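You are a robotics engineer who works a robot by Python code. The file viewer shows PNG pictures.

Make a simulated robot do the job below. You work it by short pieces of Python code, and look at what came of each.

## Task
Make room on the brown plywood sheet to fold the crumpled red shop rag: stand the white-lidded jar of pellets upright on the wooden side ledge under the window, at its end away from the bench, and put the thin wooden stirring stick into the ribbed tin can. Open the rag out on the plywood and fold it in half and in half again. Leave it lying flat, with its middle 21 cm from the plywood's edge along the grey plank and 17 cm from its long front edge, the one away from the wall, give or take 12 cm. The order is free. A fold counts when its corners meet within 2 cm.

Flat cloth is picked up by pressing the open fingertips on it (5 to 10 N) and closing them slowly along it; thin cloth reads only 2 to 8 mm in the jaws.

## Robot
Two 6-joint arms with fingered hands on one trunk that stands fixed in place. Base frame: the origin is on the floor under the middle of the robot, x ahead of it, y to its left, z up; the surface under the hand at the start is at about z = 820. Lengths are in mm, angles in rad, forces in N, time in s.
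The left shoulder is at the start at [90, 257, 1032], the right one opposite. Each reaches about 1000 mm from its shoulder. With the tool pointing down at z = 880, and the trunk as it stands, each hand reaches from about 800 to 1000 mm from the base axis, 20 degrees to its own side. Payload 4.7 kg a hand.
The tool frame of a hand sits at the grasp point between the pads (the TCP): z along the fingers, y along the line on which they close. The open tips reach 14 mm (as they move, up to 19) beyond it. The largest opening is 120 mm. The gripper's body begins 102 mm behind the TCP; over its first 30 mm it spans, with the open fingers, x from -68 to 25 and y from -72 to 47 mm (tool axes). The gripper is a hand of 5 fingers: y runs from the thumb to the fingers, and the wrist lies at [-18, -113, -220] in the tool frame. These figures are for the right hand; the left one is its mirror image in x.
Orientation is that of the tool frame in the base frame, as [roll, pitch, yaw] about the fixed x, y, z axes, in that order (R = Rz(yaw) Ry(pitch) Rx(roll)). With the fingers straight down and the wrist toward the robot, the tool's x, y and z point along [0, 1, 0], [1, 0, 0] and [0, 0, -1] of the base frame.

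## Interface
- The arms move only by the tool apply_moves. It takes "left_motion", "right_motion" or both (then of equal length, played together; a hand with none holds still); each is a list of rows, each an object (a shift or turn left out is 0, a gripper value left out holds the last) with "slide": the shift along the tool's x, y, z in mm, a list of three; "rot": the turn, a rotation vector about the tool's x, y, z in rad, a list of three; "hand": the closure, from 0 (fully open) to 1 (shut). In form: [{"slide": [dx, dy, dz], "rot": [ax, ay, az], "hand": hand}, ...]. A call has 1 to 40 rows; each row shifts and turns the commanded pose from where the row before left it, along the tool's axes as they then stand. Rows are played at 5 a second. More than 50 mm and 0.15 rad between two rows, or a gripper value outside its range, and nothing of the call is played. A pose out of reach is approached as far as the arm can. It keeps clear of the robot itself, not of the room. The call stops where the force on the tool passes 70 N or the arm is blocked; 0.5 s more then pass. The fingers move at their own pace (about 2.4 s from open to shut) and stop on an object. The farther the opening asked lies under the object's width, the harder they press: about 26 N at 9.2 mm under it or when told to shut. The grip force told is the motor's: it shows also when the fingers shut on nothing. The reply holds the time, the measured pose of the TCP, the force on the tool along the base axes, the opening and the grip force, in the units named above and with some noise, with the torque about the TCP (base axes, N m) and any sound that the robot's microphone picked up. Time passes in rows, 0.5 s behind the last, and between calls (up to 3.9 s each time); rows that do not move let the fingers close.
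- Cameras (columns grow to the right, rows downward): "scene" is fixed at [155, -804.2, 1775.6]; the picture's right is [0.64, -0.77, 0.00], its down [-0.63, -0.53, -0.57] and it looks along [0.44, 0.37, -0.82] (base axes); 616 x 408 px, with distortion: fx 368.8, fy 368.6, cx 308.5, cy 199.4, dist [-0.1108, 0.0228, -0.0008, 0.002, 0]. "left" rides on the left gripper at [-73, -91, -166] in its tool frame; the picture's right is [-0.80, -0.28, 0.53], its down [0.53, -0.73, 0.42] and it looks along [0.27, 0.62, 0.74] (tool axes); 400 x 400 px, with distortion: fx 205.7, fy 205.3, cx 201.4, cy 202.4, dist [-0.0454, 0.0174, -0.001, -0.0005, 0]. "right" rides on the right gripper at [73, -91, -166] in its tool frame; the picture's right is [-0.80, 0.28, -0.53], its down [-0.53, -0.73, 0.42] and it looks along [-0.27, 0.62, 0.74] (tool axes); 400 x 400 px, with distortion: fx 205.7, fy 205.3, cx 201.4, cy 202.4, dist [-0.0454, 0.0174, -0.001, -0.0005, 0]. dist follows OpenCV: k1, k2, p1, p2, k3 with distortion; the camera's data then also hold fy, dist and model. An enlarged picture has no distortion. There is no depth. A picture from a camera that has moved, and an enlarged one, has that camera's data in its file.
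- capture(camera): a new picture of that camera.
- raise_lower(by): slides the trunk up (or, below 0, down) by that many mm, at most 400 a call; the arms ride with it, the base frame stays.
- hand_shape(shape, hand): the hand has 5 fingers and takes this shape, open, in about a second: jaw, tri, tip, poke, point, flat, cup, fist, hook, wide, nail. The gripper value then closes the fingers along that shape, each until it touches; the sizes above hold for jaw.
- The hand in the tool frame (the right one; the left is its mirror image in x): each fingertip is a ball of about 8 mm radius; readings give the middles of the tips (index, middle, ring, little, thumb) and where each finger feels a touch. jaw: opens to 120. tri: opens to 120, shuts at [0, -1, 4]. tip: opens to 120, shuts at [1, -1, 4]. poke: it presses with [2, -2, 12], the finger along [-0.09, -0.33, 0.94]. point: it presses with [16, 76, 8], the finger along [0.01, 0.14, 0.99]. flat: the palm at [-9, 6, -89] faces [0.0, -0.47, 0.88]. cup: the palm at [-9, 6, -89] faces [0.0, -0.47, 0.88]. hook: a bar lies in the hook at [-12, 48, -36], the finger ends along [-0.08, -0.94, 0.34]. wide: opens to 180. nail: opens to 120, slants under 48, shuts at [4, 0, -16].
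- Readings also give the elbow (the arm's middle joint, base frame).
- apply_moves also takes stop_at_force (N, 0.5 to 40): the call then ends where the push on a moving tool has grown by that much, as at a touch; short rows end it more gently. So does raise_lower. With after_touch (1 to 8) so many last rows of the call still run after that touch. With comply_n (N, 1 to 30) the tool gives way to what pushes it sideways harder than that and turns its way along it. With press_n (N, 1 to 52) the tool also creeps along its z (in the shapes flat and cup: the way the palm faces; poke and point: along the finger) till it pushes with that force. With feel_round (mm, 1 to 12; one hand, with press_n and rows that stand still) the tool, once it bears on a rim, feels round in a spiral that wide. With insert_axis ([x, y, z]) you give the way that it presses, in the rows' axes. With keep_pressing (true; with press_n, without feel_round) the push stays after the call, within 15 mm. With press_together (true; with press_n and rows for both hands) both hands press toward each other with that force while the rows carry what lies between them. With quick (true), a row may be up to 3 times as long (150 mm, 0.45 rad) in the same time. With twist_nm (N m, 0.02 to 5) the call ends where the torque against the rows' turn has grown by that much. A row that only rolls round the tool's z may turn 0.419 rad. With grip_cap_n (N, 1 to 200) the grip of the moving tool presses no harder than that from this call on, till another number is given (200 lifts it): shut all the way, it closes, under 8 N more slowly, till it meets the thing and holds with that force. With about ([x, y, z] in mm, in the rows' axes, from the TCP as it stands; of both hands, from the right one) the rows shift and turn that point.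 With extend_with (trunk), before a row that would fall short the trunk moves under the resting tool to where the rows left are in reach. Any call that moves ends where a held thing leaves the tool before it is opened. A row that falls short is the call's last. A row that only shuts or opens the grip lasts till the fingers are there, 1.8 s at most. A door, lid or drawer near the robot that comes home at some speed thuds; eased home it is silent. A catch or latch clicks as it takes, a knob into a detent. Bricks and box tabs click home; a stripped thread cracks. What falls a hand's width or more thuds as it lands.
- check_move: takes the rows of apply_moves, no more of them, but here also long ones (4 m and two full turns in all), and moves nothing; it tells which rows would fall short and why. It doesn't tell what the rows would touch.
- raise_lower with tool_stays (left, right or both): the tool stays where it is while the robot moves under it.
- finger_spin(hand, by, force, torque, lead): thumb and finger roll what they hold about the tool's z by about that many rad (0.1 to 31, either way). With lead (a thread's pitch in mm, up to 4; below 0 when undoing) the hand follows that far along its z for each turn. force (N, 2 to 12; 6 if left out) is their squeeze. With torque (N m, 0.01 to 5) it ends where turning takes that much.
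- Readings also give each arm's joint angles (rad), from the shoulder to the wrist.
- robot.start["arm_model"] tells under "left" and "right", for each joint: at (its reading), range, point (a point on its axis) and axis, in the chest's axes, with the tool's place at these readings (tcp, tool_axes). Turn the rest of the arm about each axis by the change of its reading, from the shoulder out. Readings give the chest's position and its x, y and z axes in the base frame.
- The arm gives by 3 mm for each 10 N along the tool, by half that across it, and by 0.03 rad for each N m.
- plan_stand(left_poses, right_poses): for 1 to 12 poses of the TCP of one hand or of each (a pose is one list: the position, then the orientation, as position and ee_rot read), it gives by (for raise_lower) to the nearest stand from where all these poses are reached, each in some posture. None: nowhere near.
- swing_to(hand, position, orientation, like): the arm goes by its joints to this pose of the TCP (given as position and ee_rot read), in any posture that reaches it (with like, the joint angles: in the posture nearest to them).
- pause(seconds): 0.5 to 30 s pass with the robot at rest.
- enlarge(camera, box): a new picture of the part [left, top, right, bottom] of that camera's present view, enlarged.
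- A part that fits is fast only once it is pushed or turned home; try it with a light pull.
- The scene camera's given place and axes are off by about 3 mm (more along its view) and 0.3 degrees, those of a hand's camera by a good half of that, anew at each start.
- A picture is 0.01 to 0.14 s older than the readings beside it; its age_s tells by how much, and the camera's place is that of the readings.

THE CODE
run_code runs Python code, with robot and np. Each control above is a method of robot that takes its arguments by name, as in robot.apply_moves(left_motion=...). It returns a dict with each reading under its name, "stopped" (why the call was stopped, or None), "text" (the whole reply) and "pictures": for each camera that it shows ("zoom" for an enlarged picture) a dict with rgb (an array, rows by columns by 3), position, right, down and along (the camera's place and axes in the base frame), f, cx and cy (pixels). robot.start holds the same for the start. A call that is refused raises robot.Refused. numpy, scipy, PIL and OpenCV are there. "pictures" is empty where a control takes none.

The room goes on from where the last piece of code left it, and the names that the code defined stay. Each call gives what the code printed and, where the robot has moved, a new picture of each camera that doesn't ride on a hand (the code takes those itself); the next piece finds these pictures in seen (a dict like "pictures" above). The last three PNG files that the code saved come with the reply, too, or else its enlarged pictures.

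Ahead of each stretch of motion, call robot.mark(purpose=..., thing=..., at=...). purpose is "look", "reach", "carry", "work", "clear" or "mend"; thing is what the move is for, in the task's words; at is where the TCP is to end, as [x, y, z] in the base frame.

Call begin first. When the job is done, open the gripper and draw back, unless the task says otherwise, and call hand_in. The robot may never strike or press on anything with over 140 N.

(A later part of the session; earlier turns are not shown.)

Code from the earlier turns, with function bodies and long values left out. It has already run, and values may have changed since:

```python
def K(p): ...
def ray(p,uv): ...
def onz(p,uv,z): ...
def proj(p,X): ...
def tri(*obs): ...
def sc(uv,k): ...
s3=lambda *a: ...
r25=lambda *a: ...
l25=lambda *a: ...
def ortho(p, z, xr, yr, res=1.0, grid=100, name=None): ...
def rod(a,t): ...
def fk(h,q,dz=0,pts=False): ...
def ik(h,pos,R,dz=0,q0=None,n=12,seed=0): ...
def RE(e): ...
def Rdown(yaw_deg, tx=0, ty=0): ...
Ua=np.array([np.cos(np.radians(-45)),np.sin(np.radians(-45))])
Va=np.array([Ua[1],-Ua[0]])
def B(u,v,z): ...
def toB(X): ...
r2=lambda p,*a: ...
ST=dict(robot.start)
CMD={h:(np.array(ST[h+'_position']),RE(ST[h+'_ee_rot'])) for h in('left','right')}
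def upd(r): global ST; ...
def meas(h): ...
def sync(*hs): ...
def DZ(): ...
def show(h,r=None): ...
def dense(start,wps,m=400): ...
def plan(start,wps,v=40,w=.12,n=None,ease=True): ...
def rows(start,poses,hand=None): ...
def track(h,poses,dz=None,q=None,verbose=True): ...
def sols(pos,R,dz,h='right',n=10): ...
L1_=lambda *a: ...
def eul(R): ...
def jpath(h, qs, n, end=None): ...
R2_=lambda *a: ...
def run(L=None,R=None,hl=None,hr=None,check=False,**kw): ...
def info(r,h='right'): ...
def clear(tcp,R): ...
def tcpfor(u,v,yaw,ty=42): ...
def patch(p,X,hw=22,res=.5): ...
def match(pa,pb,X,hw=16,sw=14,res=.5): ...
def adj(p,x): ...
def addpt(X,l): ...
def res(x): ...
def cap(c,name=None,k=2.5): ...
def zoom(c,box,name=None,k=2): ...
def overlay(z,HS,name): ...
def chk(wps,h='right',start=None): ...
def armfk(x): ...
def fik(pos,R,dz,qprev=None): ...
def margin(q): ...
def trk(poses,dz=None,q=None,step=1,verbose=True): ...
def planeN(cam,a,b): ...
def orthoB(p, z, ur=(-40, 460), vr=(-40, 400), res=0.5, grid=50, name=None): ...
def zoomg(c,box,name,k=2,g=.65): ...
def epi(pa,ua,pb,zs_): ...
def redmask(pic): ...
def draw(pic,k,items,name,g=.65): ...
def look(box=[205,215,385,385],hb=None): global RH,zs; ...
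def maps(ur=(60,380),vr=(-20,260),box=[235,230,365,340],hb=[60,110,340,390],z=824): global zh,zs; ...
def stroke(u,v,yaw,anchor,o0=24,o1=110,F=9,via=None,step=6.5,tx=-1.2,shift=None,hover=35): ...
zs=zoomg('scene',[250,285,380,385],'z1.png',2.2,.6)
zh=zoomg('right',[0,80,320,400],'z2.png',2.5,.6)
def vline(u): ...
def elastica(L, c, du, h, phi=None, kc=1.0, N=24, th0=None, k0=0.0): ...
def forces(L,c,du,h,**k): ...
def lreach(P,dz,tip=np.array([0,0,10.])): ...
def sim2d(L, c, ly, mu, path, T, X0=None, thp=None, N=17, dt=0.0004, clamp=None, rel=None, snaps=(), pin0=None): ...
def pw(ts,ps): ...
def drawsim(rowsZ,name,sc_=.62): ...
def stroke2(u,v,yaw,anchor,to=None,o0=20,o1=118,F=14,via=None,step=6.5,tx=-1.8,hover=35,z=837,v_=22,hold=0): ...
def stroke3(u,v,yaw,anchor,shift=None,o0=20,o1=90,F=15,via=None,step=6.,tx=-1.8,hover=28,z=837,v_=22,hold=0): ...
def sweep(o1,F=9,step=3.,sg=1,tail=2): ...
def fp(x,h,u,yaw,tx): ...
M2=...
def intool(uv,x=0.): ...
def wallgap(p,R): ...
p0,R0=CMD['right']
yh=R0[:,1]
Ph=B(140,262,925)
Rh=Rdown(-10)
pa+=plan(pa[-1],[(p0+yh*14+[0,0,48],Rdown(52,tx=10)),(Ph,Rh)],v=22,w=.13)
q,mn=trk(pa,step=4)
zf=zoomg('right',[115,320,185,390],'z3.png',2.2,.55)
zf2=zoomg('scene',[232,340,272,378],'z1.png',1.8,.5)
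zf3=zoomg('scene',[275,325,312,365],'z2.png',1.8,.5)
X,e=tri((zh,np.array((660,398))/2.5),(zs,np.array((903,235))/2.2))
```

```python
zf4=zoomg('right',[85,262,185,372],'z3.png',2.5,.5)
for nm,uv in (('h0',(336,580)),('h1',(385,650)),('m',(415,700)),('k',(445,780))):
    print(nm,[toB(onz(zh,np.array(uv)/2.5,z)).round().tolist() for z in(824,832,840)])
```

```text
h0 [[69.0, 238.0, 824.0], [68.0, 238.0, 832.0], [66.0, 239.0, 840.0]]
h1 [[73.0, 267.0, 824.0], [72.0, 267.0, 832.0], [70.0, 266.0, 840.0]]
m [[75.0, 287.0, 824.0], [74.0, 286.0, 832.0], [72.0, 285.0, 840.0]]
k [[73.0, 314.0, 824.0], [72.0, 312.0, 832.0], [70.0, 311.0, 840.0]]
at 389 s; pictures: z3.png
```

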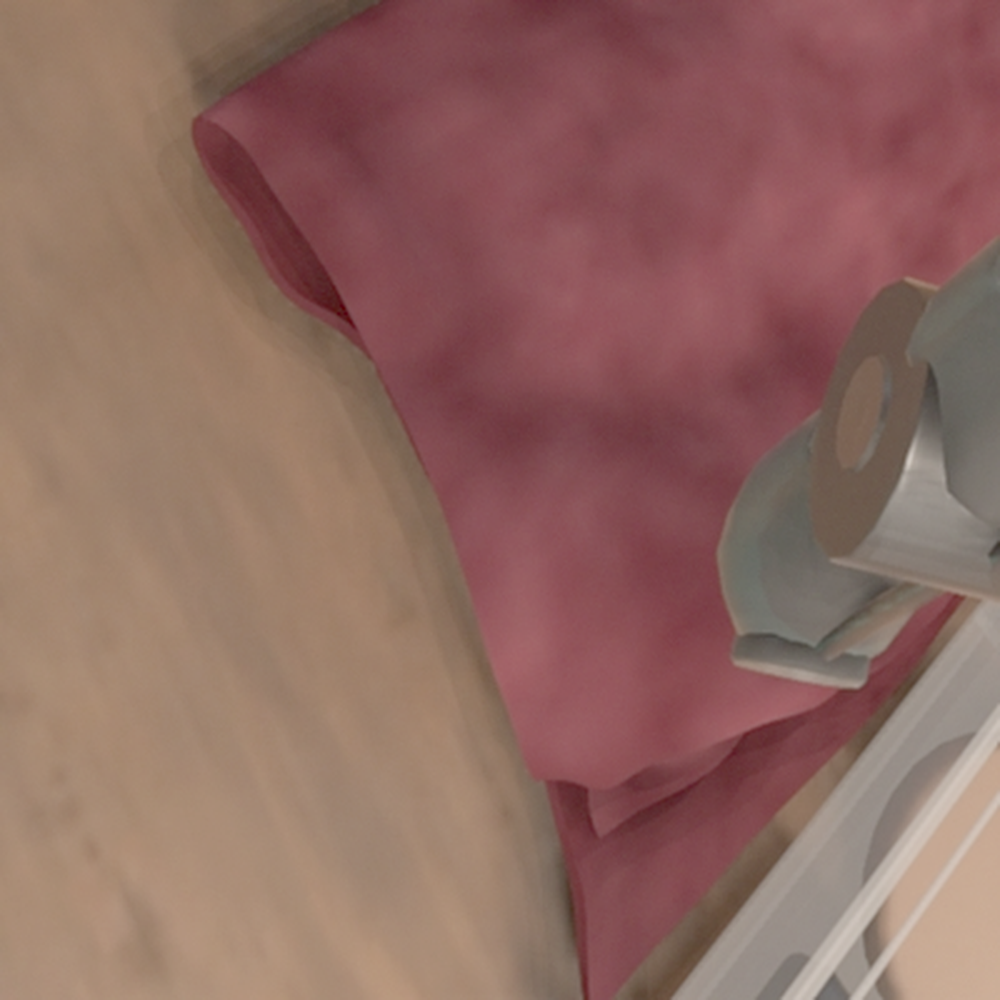

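```python
R=Rdown(50,tx=-8);yh=R[:,1]*[1,1,0];yh/=np.linalg.norm(yh)
Pt=B(87,307,0);P=Pt+yh*20.5+[0,0,842]
d=np.r_[-2*Ua+12*Va,0]
path=plan(CMD['right'],[(P+[0,0,42],R),(P,R)],v=22,w=.12)
print(wallgap(P+d+R@[0,-12,0]-[0,0,4],R),len(path))
q,mn=trk(path,step=5)
if run(R=path,check=True):
    robot.mark(purpose='work',thing='red shop rag',at=(P+d).tolist())
    r=run(R=path,hr=1-24/120)
    if abs(ST['right_opening']-24)<4:
        p0,R0=CMD['right']
        r=run(R=[(p0,R0)]*5+[(p0+d*f,R0) for f in(.15,.35,.55,.75,.9,1,1)],hr=1-24/120,press_n=4);info(r)
    maps(**M2)
```

```text
6.357654272102322 13
[ 276.2 -553.4  924.8] e0 mg0.39 jump0.06 [-0.72, 1.03, 2.12, 0.44, -0.63, 0.66] el [-131. -614. 1283.]
[ 235.6 -537.6  913.4] e0 mg0.35 jump0.39 [-0.8, 1.08, 1.97, 1.49, -0.36, -0.73] el [-142. -621. 1314.]
[ 223.6 -532.9  865. ] e0 mg0.50 jump0.05 [-0.65, 0.97, 1.7, 1.94, -0.78, -1.6] el [-120. -604. 1252.]
[ 223.6 -532.9  842. ] e0 mg0.54 jump0.02 [-0.62, 0.92, 1.64, 1.91, -0.81, -1.63] el [-118. -591. 1229.]
every row is in reach
EXTRA {"right joints allow a turn about the tool's z of": [0.698, -2.094]}
right pos [ 222.8 -530.6  842.1] B [ 83.  285.5 842.1] cmd-meas [ 0.8 -2.3 -0.1] rot err 0.004 F [-0.5, 0.1, -0.1] open 23.0 grip 0.0 q [-0.63, 0.92, 0.0, 1.66, 1.91, -0.8, -1.63] dz 441 stopped None
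EXTRA {"right joints allow a turn about the tool's z of": [0.698, -2.094]}
right pos [ 214.7 -537.1  837.3] B [ 81.9 295.9 837.3] cmd-meas [0. 0. 0.] rot err 0.000 F [0.9, 1.0, 3.7] open 20.5 grip 0.9 q [-0.64, 0.91, 0.0, 1.63, 1.94, -0.81, -1.67] dz 441 stopped None
['right_ft_torque: [-0.05, 0.04, 0.02]', 'right_fingertips: [[6.9, 18.2, 4.9], [-13.4, 16.3, 4.3], [-31.8, 12.0, 1.3], [-49.7, 14.7, -13.3], [0.5, -15.0, 1.8]]']
at 395 s; pictures: scene, z3.png, z1.png, o1.png
```

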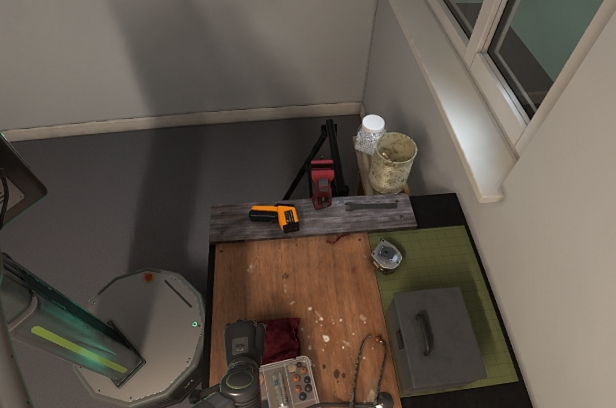

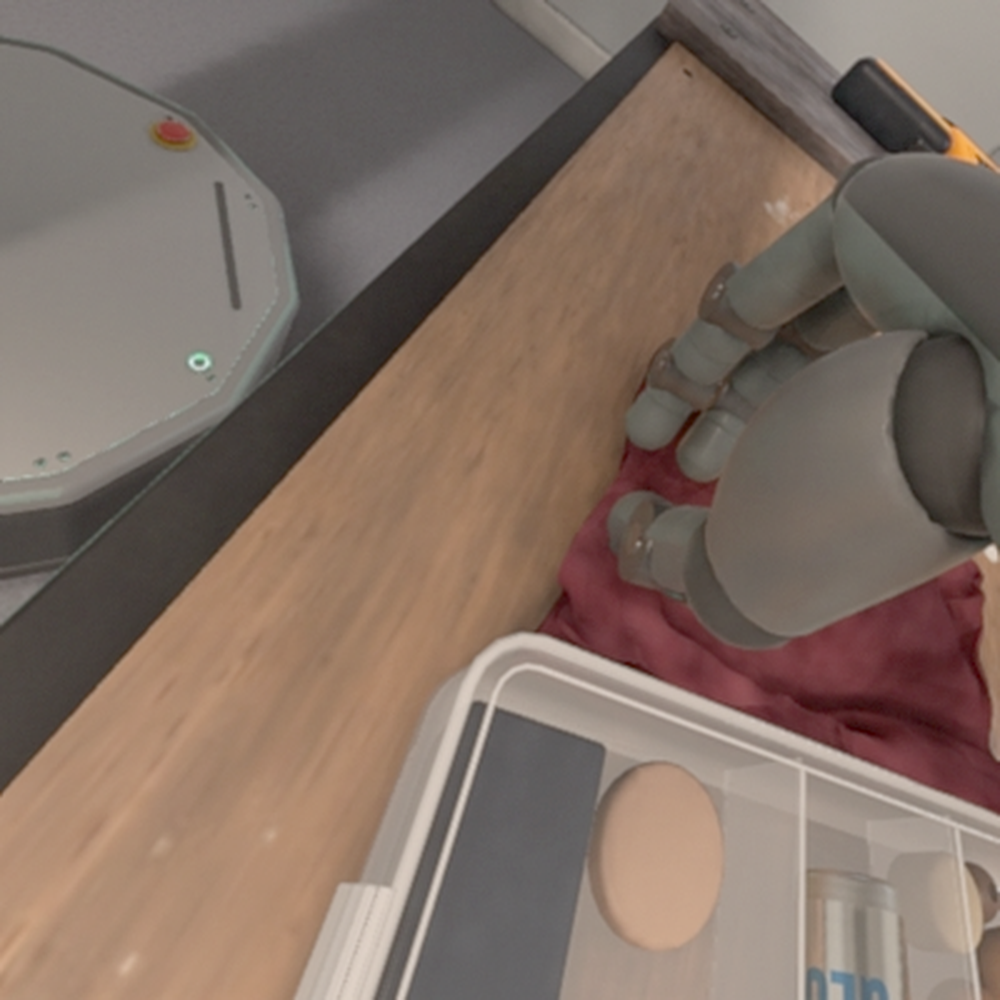

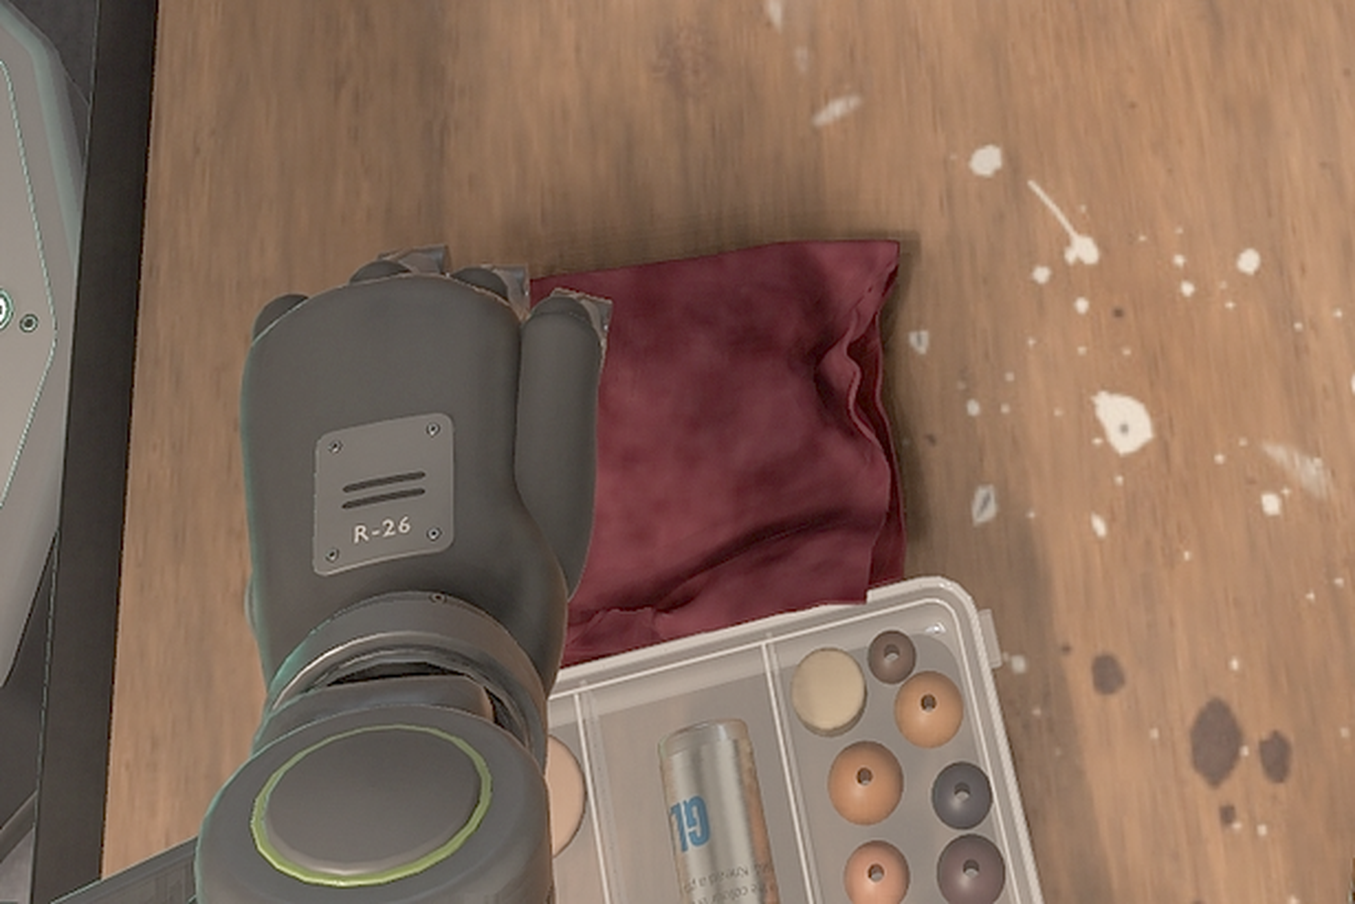

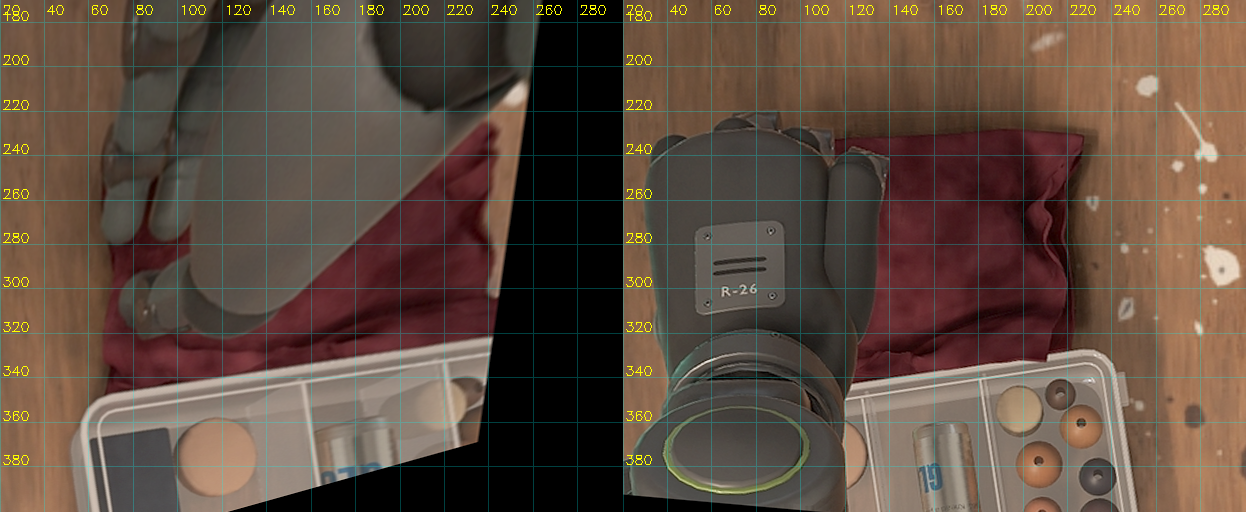

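```python
r=upd(robot.pause(seconds=2))
p0,R0=CMD['right']
Ph=B(135,262,905);Rh=Rdown(5)
pa=plan(CMD['right'],[(p0+[0,0,40],R0)],v=20)+plan((p0+[0,0,40],R0),[(Ph,Rh)],v=22,w=.12)
q,mn=trk(pa,step=4);print(mn)
if run(R=pa,check=True):
    robot.mark(purpose='reach',thing='red shop rag',at=Ph.tolist())
    n=len(pa);r=run(R=pa,hr=[1-24/120]*4+list(np.linspace(1-30/120,1-56/120,n-4)));sync('right')
    maps(**M2)
```

```text
[ 214.7 -537.1  841.7] e0 mg0.52 jump0.01 [-0.63, 0.92, 1.63, 1.94, -0.81, -1.67] el [-122. -591. 1234.]
[ 214.7 -537.1  877.3] e0 mg0.46 jump0.01 [-0.69, 1.01, 1.73, 2.0, -0.75, -1.63] el [-125. -611. 1272.]
[ 241.2 -543.   889.2] e0 mg0.43 jump0.23 [-0.72, 1.02, 1.86, 1.69, -0.49, -1.06] el [-132. -613. 1282.]
[ 273.2 -550.1  903.7] e0 mg0.45 jump0.21 [-0.7, 1.01, 2.01, 0.81, -0.5, 0.11] el [-128. -611. 1274.]
[ 276.2 -550.7  905. ] e0 mg0.46 jump0.09 [-0.69, 1.01, 2.02, 0.74, -0.53, 0.19] el [-127. -610. 1271.]
0.4261353235846397
every row is in reach
EXTRA {"right joints allow a turn about the tool's z of": [1.92, -2.443]}
right pos [ 275.7 -550.9  902.7] B [134.8 262.5 902.7] cmd-meas [0.5 0.2 2.3] rot err 0.004 F [-0.6, 0.7, -0.3] open 55.6 grip 0.0 q [-0.7, 1.0, 0.0, 2.04, 0.71, -0.54, 0.22] dz 441 stopped None
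at 400 s; pictures: scene, z3.png, z1.png, o1.png
```

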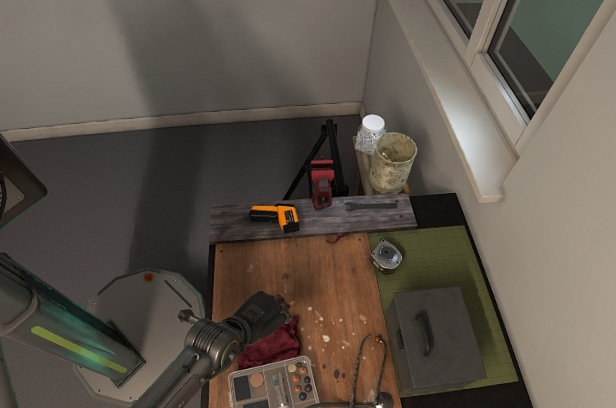

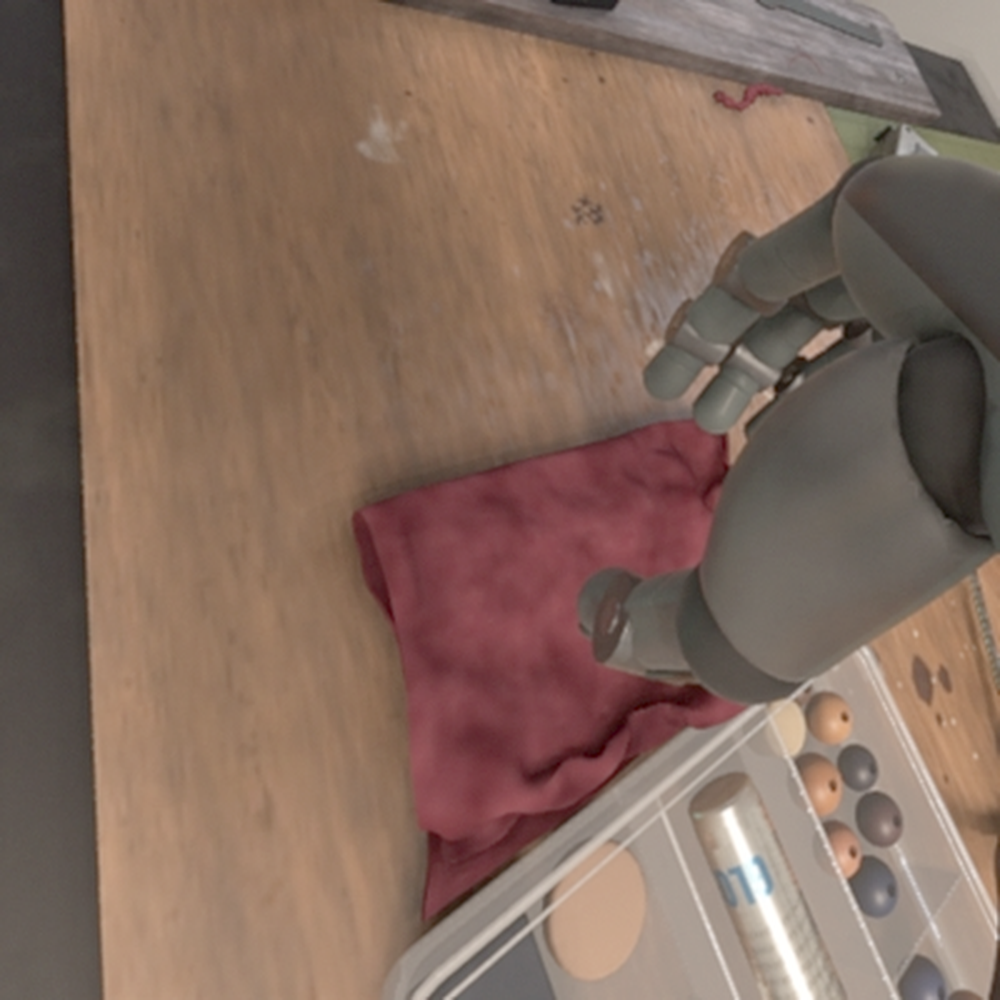

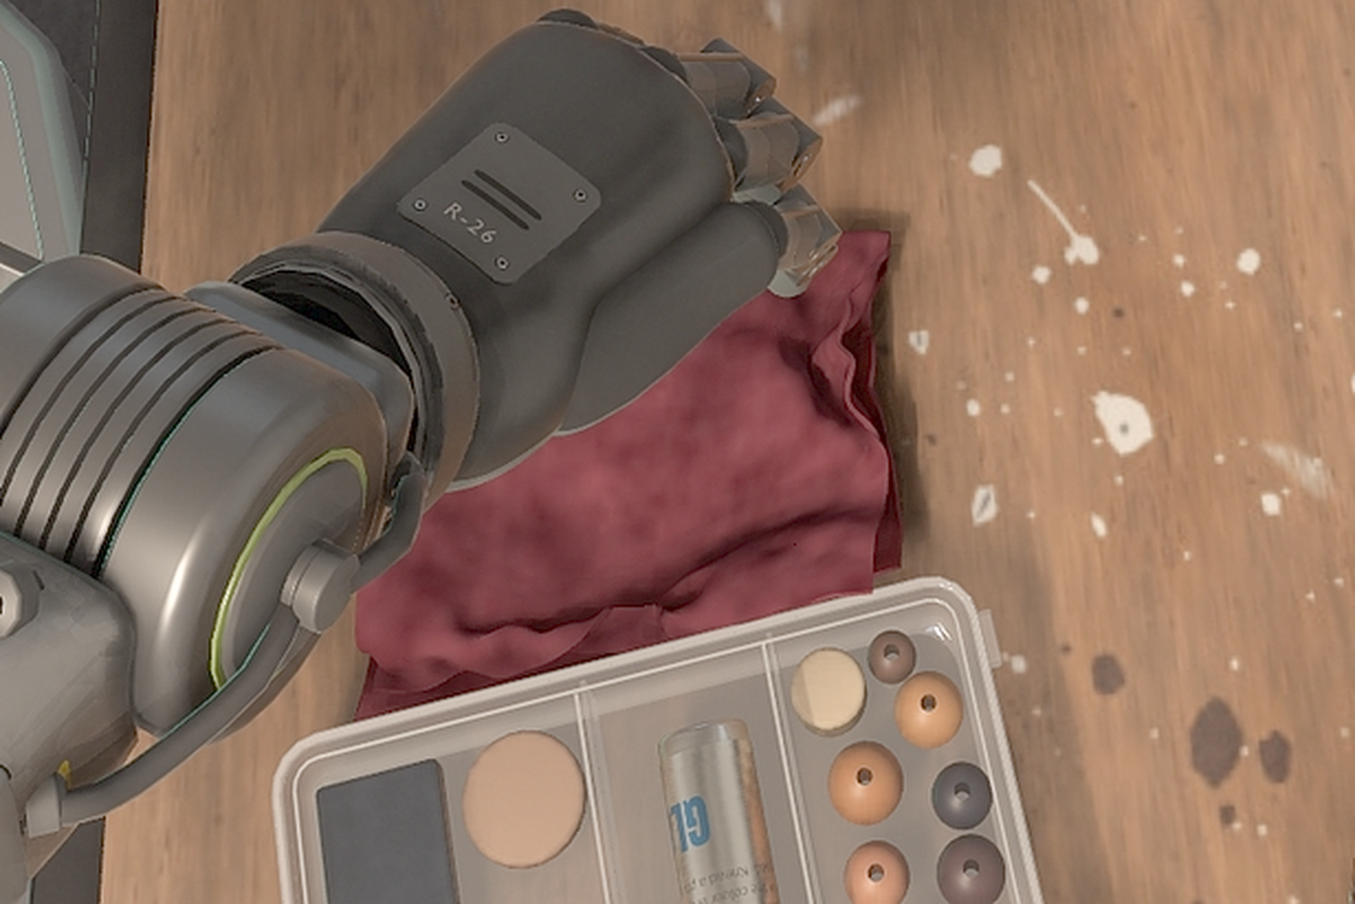

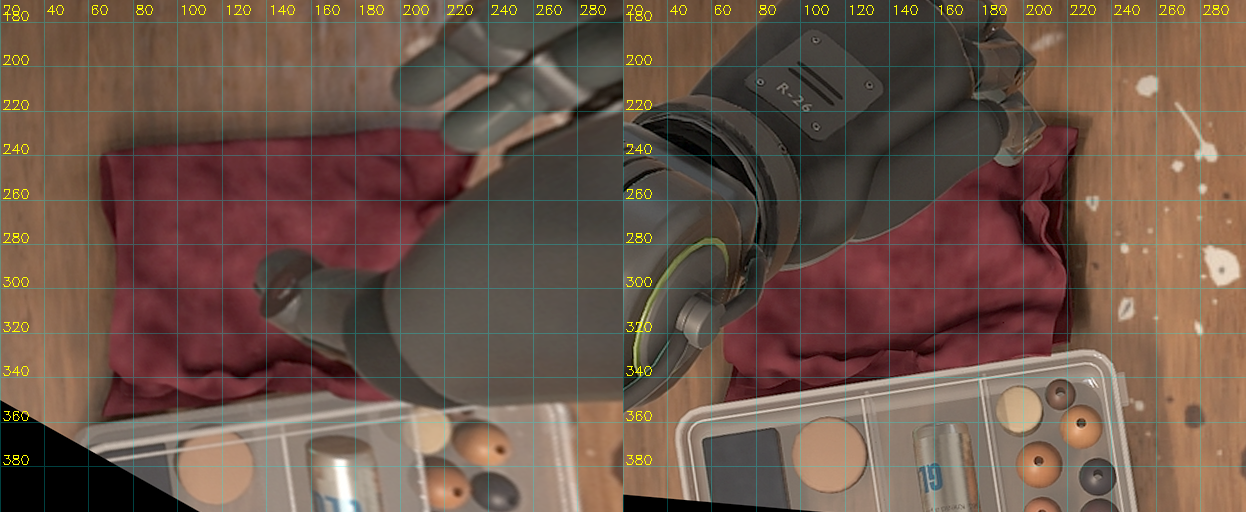

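```python
zf=zoomg('right',[100,325,170,395],'z3.png',2.2,.55)
zf2=zoomg('scene',[232,340,272,378],'z1.png',1.8,.5)
```

```text
at 400 s; pictures: z3.png, z1.png
```

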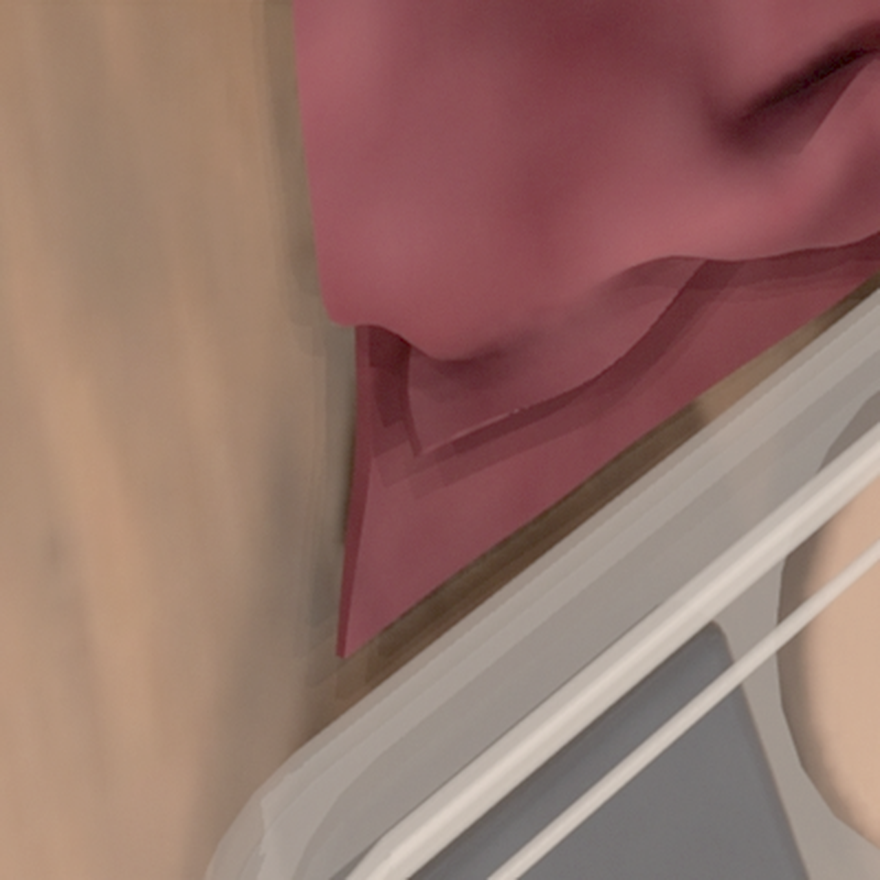

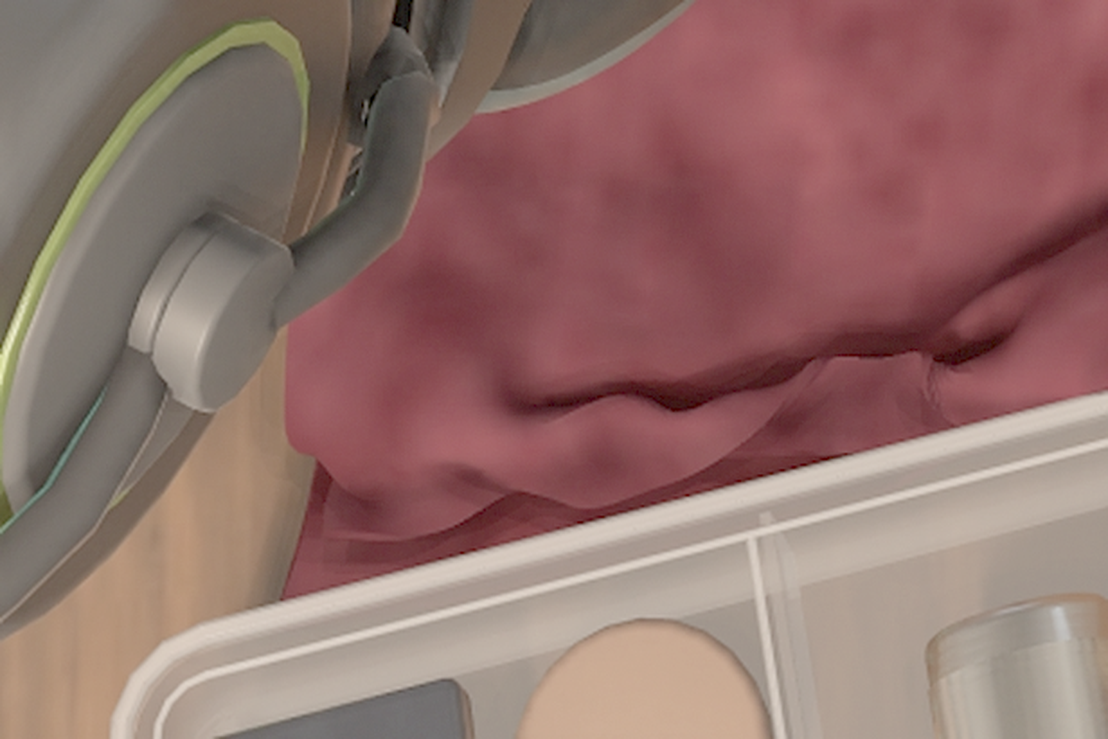

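```python
X,e=tri((zf,np.array((420,455))/2.2),(zf2,np.array((325,532))/1.8));print('B',toB(X),e,'D',toB(onz(zf,np.array((341,657))/2.2,826)))
R=Rdown(5,tx=-1);P=B(143,281,841)
path=plan(CMD['right'],[(P+[0,0,30],R),(P,R)],v=20)
robot.mark(purpose='carry',thing='red shop rag',at=B(136,243,837).tolist())
r=run(R=path,hr=1-50/120)
if abs(ST['right_opening']-50)<4:
    p0,R0=CMD['right'];d=np.r_[-1*Ua-16*Va,0]
    r=run(R=[(p0,R0)]*4+[(p0+d*f,R0) for f in(.15,.45,.8,1)],hr=1-50/120,press_n=6);info(r)
maps(**M2)
```

```text
B [ 72.3 345.2 832.8] [0.3, 0.3] D [ 65.5 356.8 826. ]
EXTRA {"right joints allow a turn about the tool's z of": [2.269, -2.618]}
right pos [ 267.8 -569.2  841.2] B [142.1 281.  841.2] cmd-meas [ 0.6 -0.6 -0.2] rot err 0.010 F [0.0, -0.1, -0.2] open 51.1 grip 0.0 q [-0.65, 0.87, 0.0, 1.84, 0.92, -0.47, -0.15] dz 441 stopped None
EXTRA {"right joints allow a turn about the tool's z of": [2.269, -2.443]}
right pos [ 278.  -557.2  837.7] B [140.9 265.3 837.7] cmd-meas [0. 0. 0.] rot err 0.000 F [-1.6, -0.3, 6.8] open 46.9 grip 0.0 q [-0.62, 0.83, 0.0, 1.84, 0.87, -0.51, -0.13] dz 440 stopped None
['right_ft_torque: [-0.02, 0.08, 0.01]', 'right_fingertips: [[7.0, 33.1, 4.8], [-13.2, 32.8, 4.7], [-33.0, 34.6, 1.2], [-50.2, 36.1, -15.1], [-0.3, -35.0, 3.0]]']
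at 404 s; pictures: scene, z3.png, z1.png, o1.png
```

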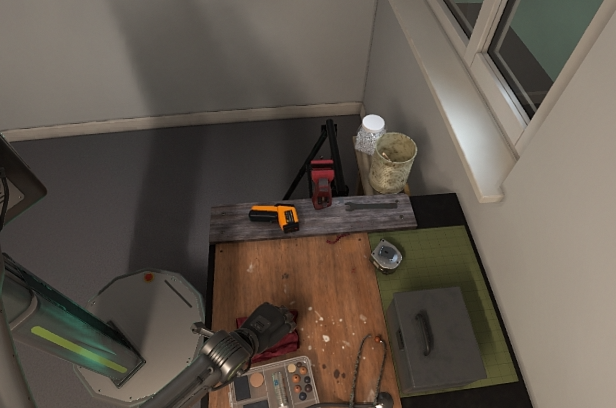

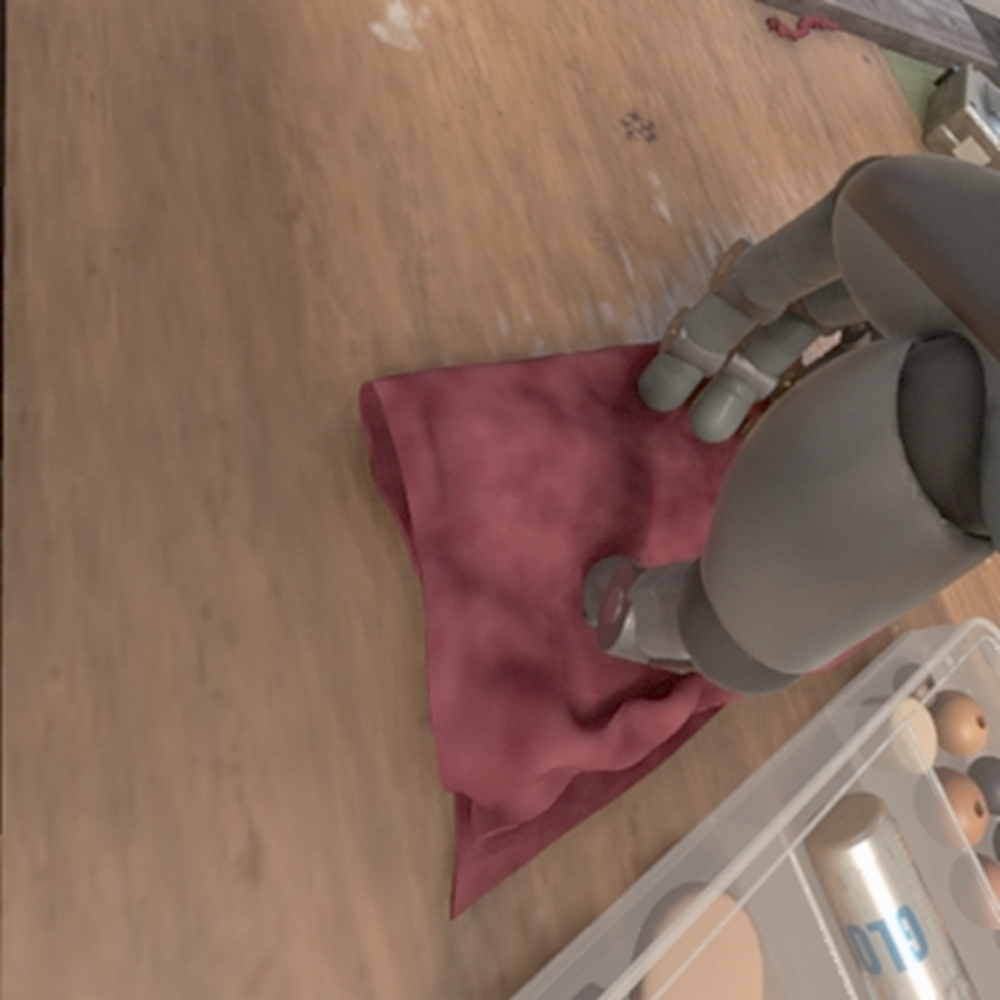

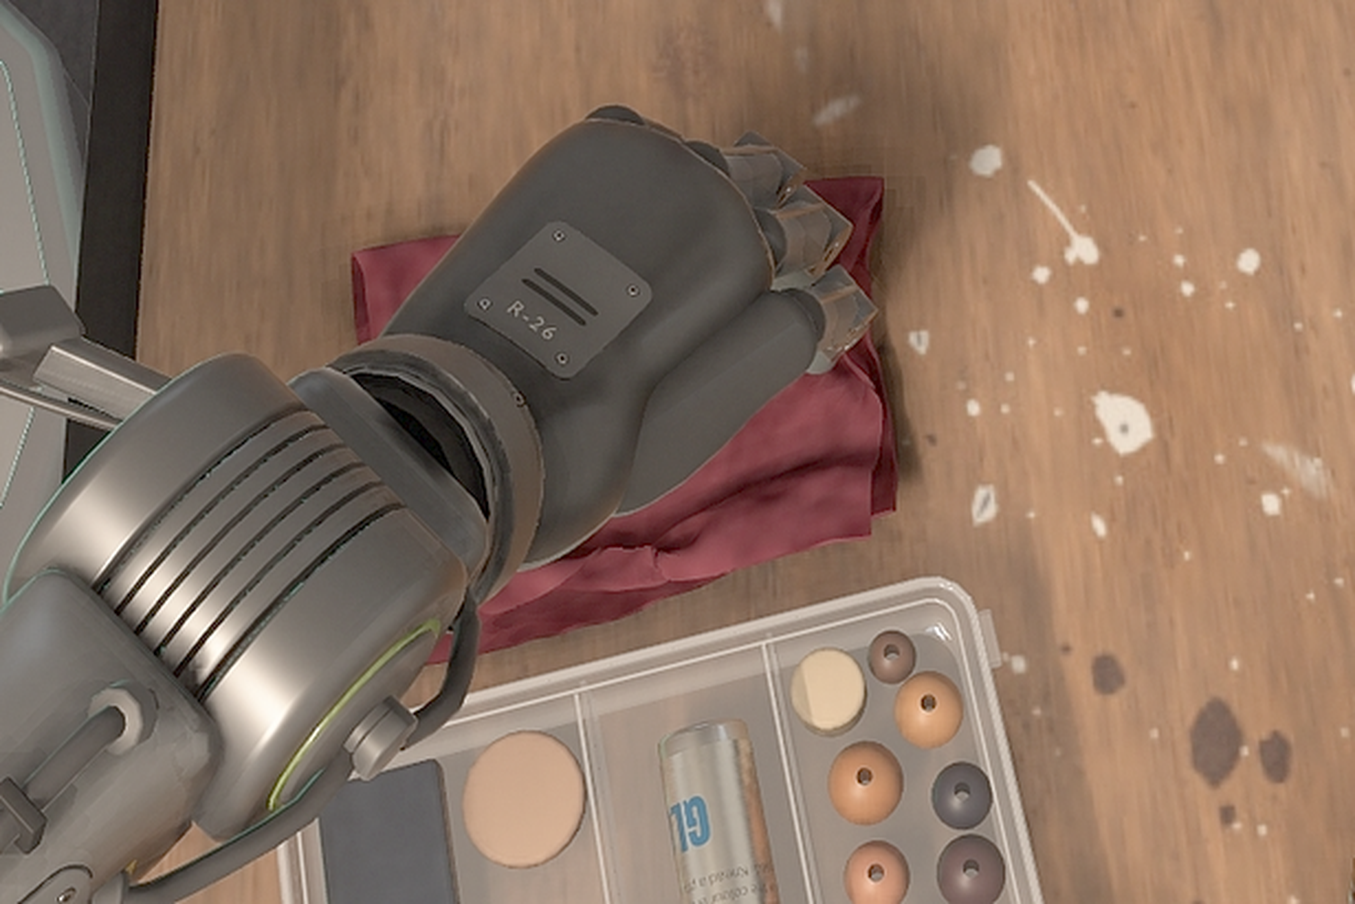

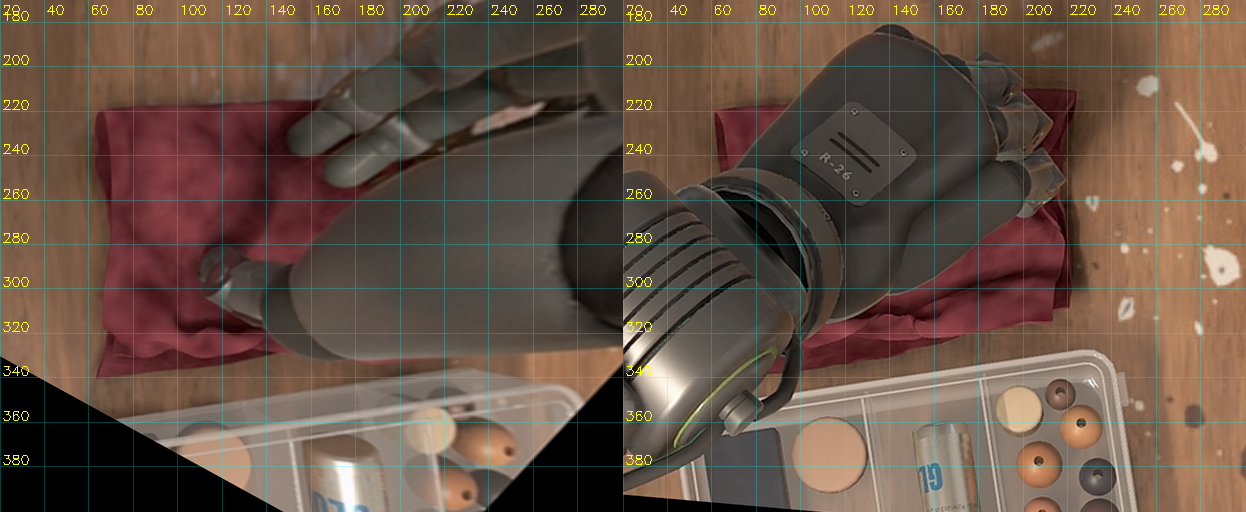

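```python
p0,R0=CMD['right']
w=[(B(138,246,p0[2]),Rdown(-20,tx=-1)),(B(137,238,p0[2]),Rdown(-75,tx=-1))]
pa=plan(CMD['right'],w,v=10,w=.085)
q,mn=trk(pa,step=4);print(mn,len(pa))
if mn>.12 and run(R=pa,check=True):
    r=run(R=pa,hr=1-50/120,press_n=6);info(r)
    M3=dict(ur=(20,300),vr=(120,380),box=[215,275,335,385],hb=[0,100,300,400]);maps(**M3)
```

```text
[ 278.9 -555.9  837.7] e0 mg0.54 jump0.05 [-0.61, 0.83, 1.84, 0.83, -0.52, -0.07] el [-128. -566. 1204.]
[ 288.  -543.7  837.7] e0 mg0.55 jump0.13 [-0.6, 0.73, 1.94, 0.36, -0.67, 0.5] el [-135. -535. 1174.]
[ 291.5 -539.1  837.7] e0 mg0.51 jump0.08 [-0.57, 0.62, 2.01, 0.07, -0.9, 0.87] el [-133. -500. 1142.]
[ 293.6 -536.5  837.7] e0 mg0.47 jump0.06 [-0.51, 0.52, 2.04, -0.1, -1.15, 1.12] el [-117. -467. 1110.]
[ 294.5 -535.2  837.7] e0 mg0.47 jump0.06 [-0.44, 0.44, 2.04, -0.22, -1.41, 1.34] el [ -89. -440. 1083.]
[ 294.6 -535.2  837.7] e0 mg0.48 jump0.02 [-0.41, 0.42, 2.03, -0.24, -1.47, 1.4] el [ -80. -435. 1076.]
0.46846842922707665 19
every row is in reach
EXTRA {"right joints allow a turn about the tool's z of": [0.698, -3.84]}
right pos [ 295.1 -534.4  837. ] B [136.8 237.1 837. ] cmd-meas [0. 0. 0.] rot err 0.000 F [-1.4, -0.2, 4.7] open 50.8 grip 0.0 q [-0.42, 0.42, 0.0, 2.04, -0.24, -1.47, 1.4] dz 440 stopped None
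['right_ft_torque: [0.1, 0.06, 0.07]', 'right_fingertips: [[7.2, 33.0, 3.4], [-13.4, 33.7, 4.2], [-33.0, 34.6, 1.2], [-50.2, 36.1, -15.1], [-0.5, -35.4, 3.6]]']
at 409 s; pictures: scene, z3.png, z1.png, o1.png
```

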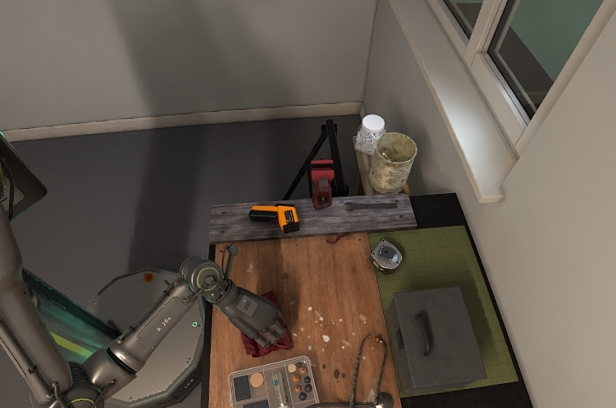

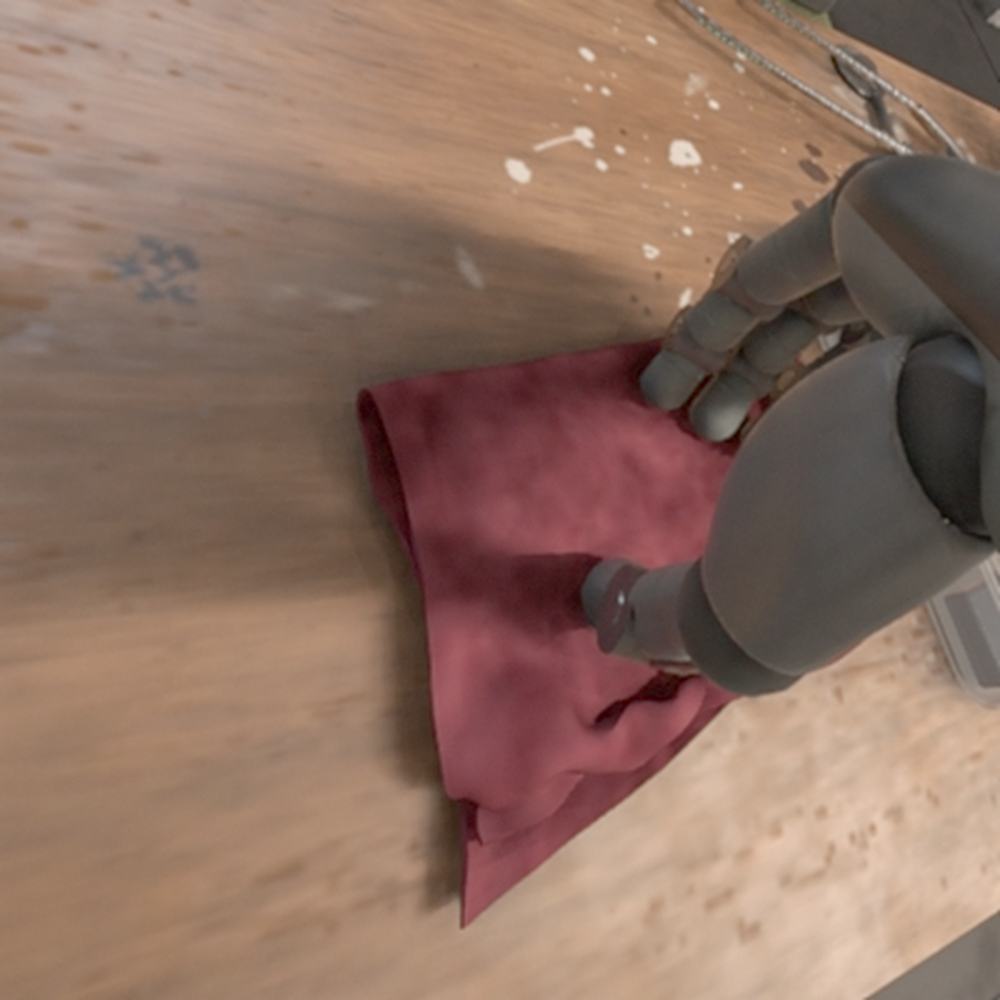

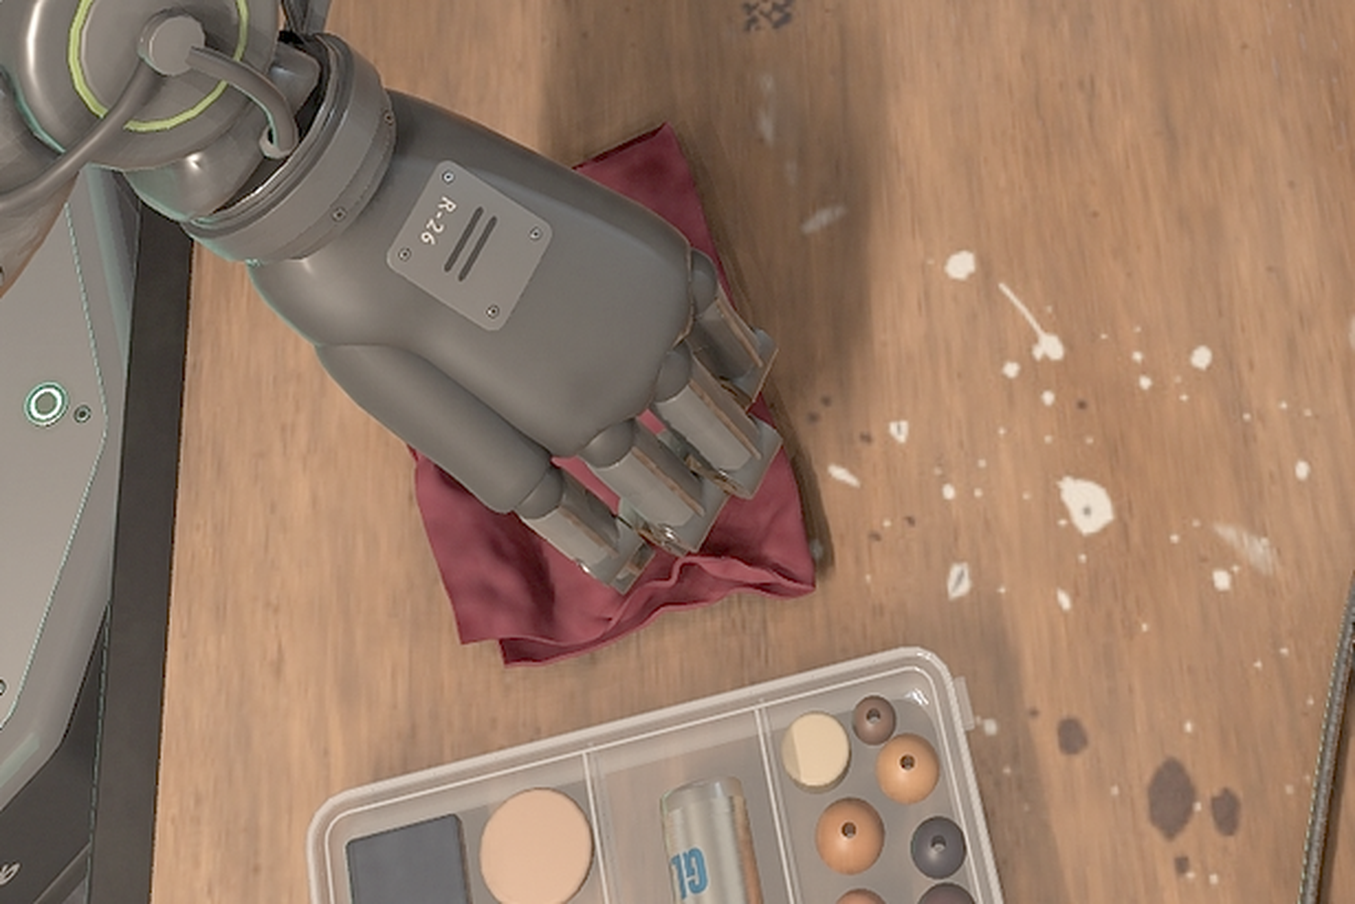

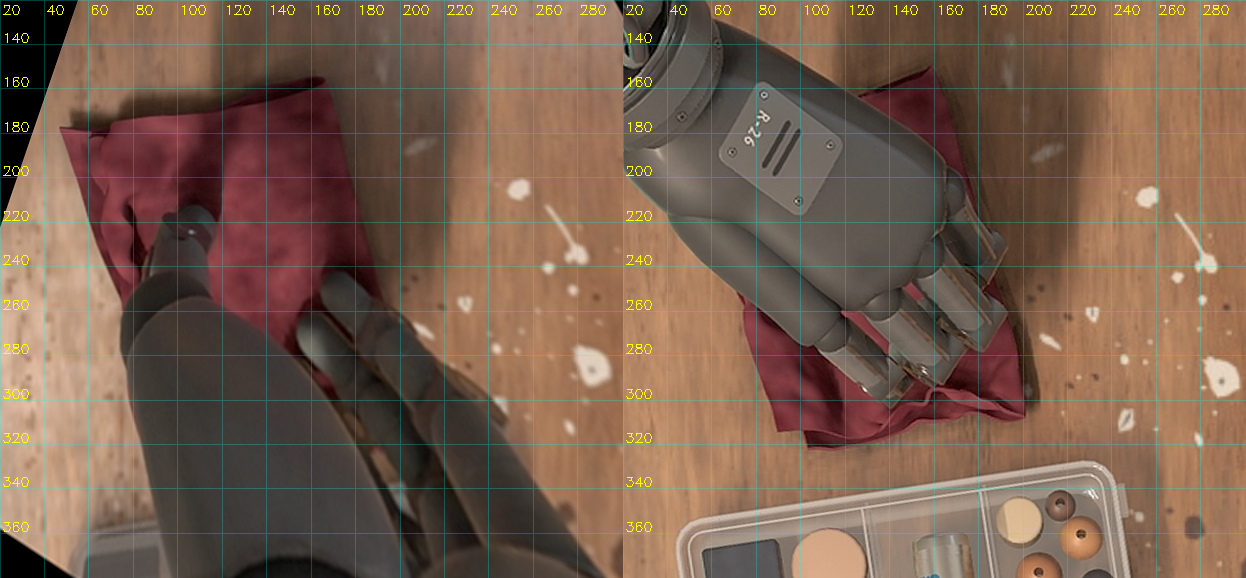

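```python
p0,R0=CMD['right']
Ph=B(108,262,905);Rh=Rdown(50)
pa=plan(CMD['right'],[(p0+[0,0,30],R0),(B(128,245,895),Rdown(-30)),(Ph,Rh)],v=22,w=.135)
q,mn=trk(pa,step=4);print(mn,len(pa))
if run(R=pa,check=True):
    robot.mark(purpose='reach',thing='red shop rag',at=Ph.tolist())
    n=len(pa);r=run(R=pa,hr=1-50/120);sync('right')
    maps(**M3)
```

```text
[ 295.1 -534.4  844.4] e0 mg0.46 jump0.02 [-0.42, 0.43, 2.05, -0.23, -1.49, 1.4] el [ -80. -439. 1078.]
[ 291.6 -534.2  886.2] e0 mg0.33 jump0.09 [-0.51, 0.59, 2.18, -0.06, -1.33, 1.21] el [-114. -492. 1125.]
[ 281.9 -533.7  896.1] e0 mg0.35 jump0.11 [-0.64, 0.79, 2.16, 0.2, -0.92, 0.87] el [-142. -552. 1198.]
[ 272.7 -533.   901.5] e0 mg0.45 jump0.21 [-0.69, 0.96, 2.06, 0.68, -0.58, 0.22] el [-135. -598. 1257.]
[ 262.7 -532.1  904.5] e0 mg0.49 jump0.24 [-0.66, 1.06, 1.93, 1.44, -0.6, -0.8] el [-109. -624. 1281.]
[ 257.1 -531.6  905. ] e0 mg0.54 jump0.05 [-0.61, 1.08, 1.87, 1.65, -0.76, -1.18] el [ -92. -631. 1279.]
0.325617298997106 20
every row is in reach
EXTRA {"right joints allow a turn about the tool's z of": [2.618, -1.571]}
right pos [ 257.  -531.4  902.5] B [107.8 261.9 902.5] cmd-meas [ 0.1 -0.2  2.5] rot err 0.010 F [-1.4, 0.0, 0.8] open 51.2 grip 0.0 q [-0.63, 1.07, 0.0, 1.89, 1.63, -0.74, -1.17] dz 440 stopped None
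at 413 s; pictures: scene, z3.png, z1.png, o1.png
```

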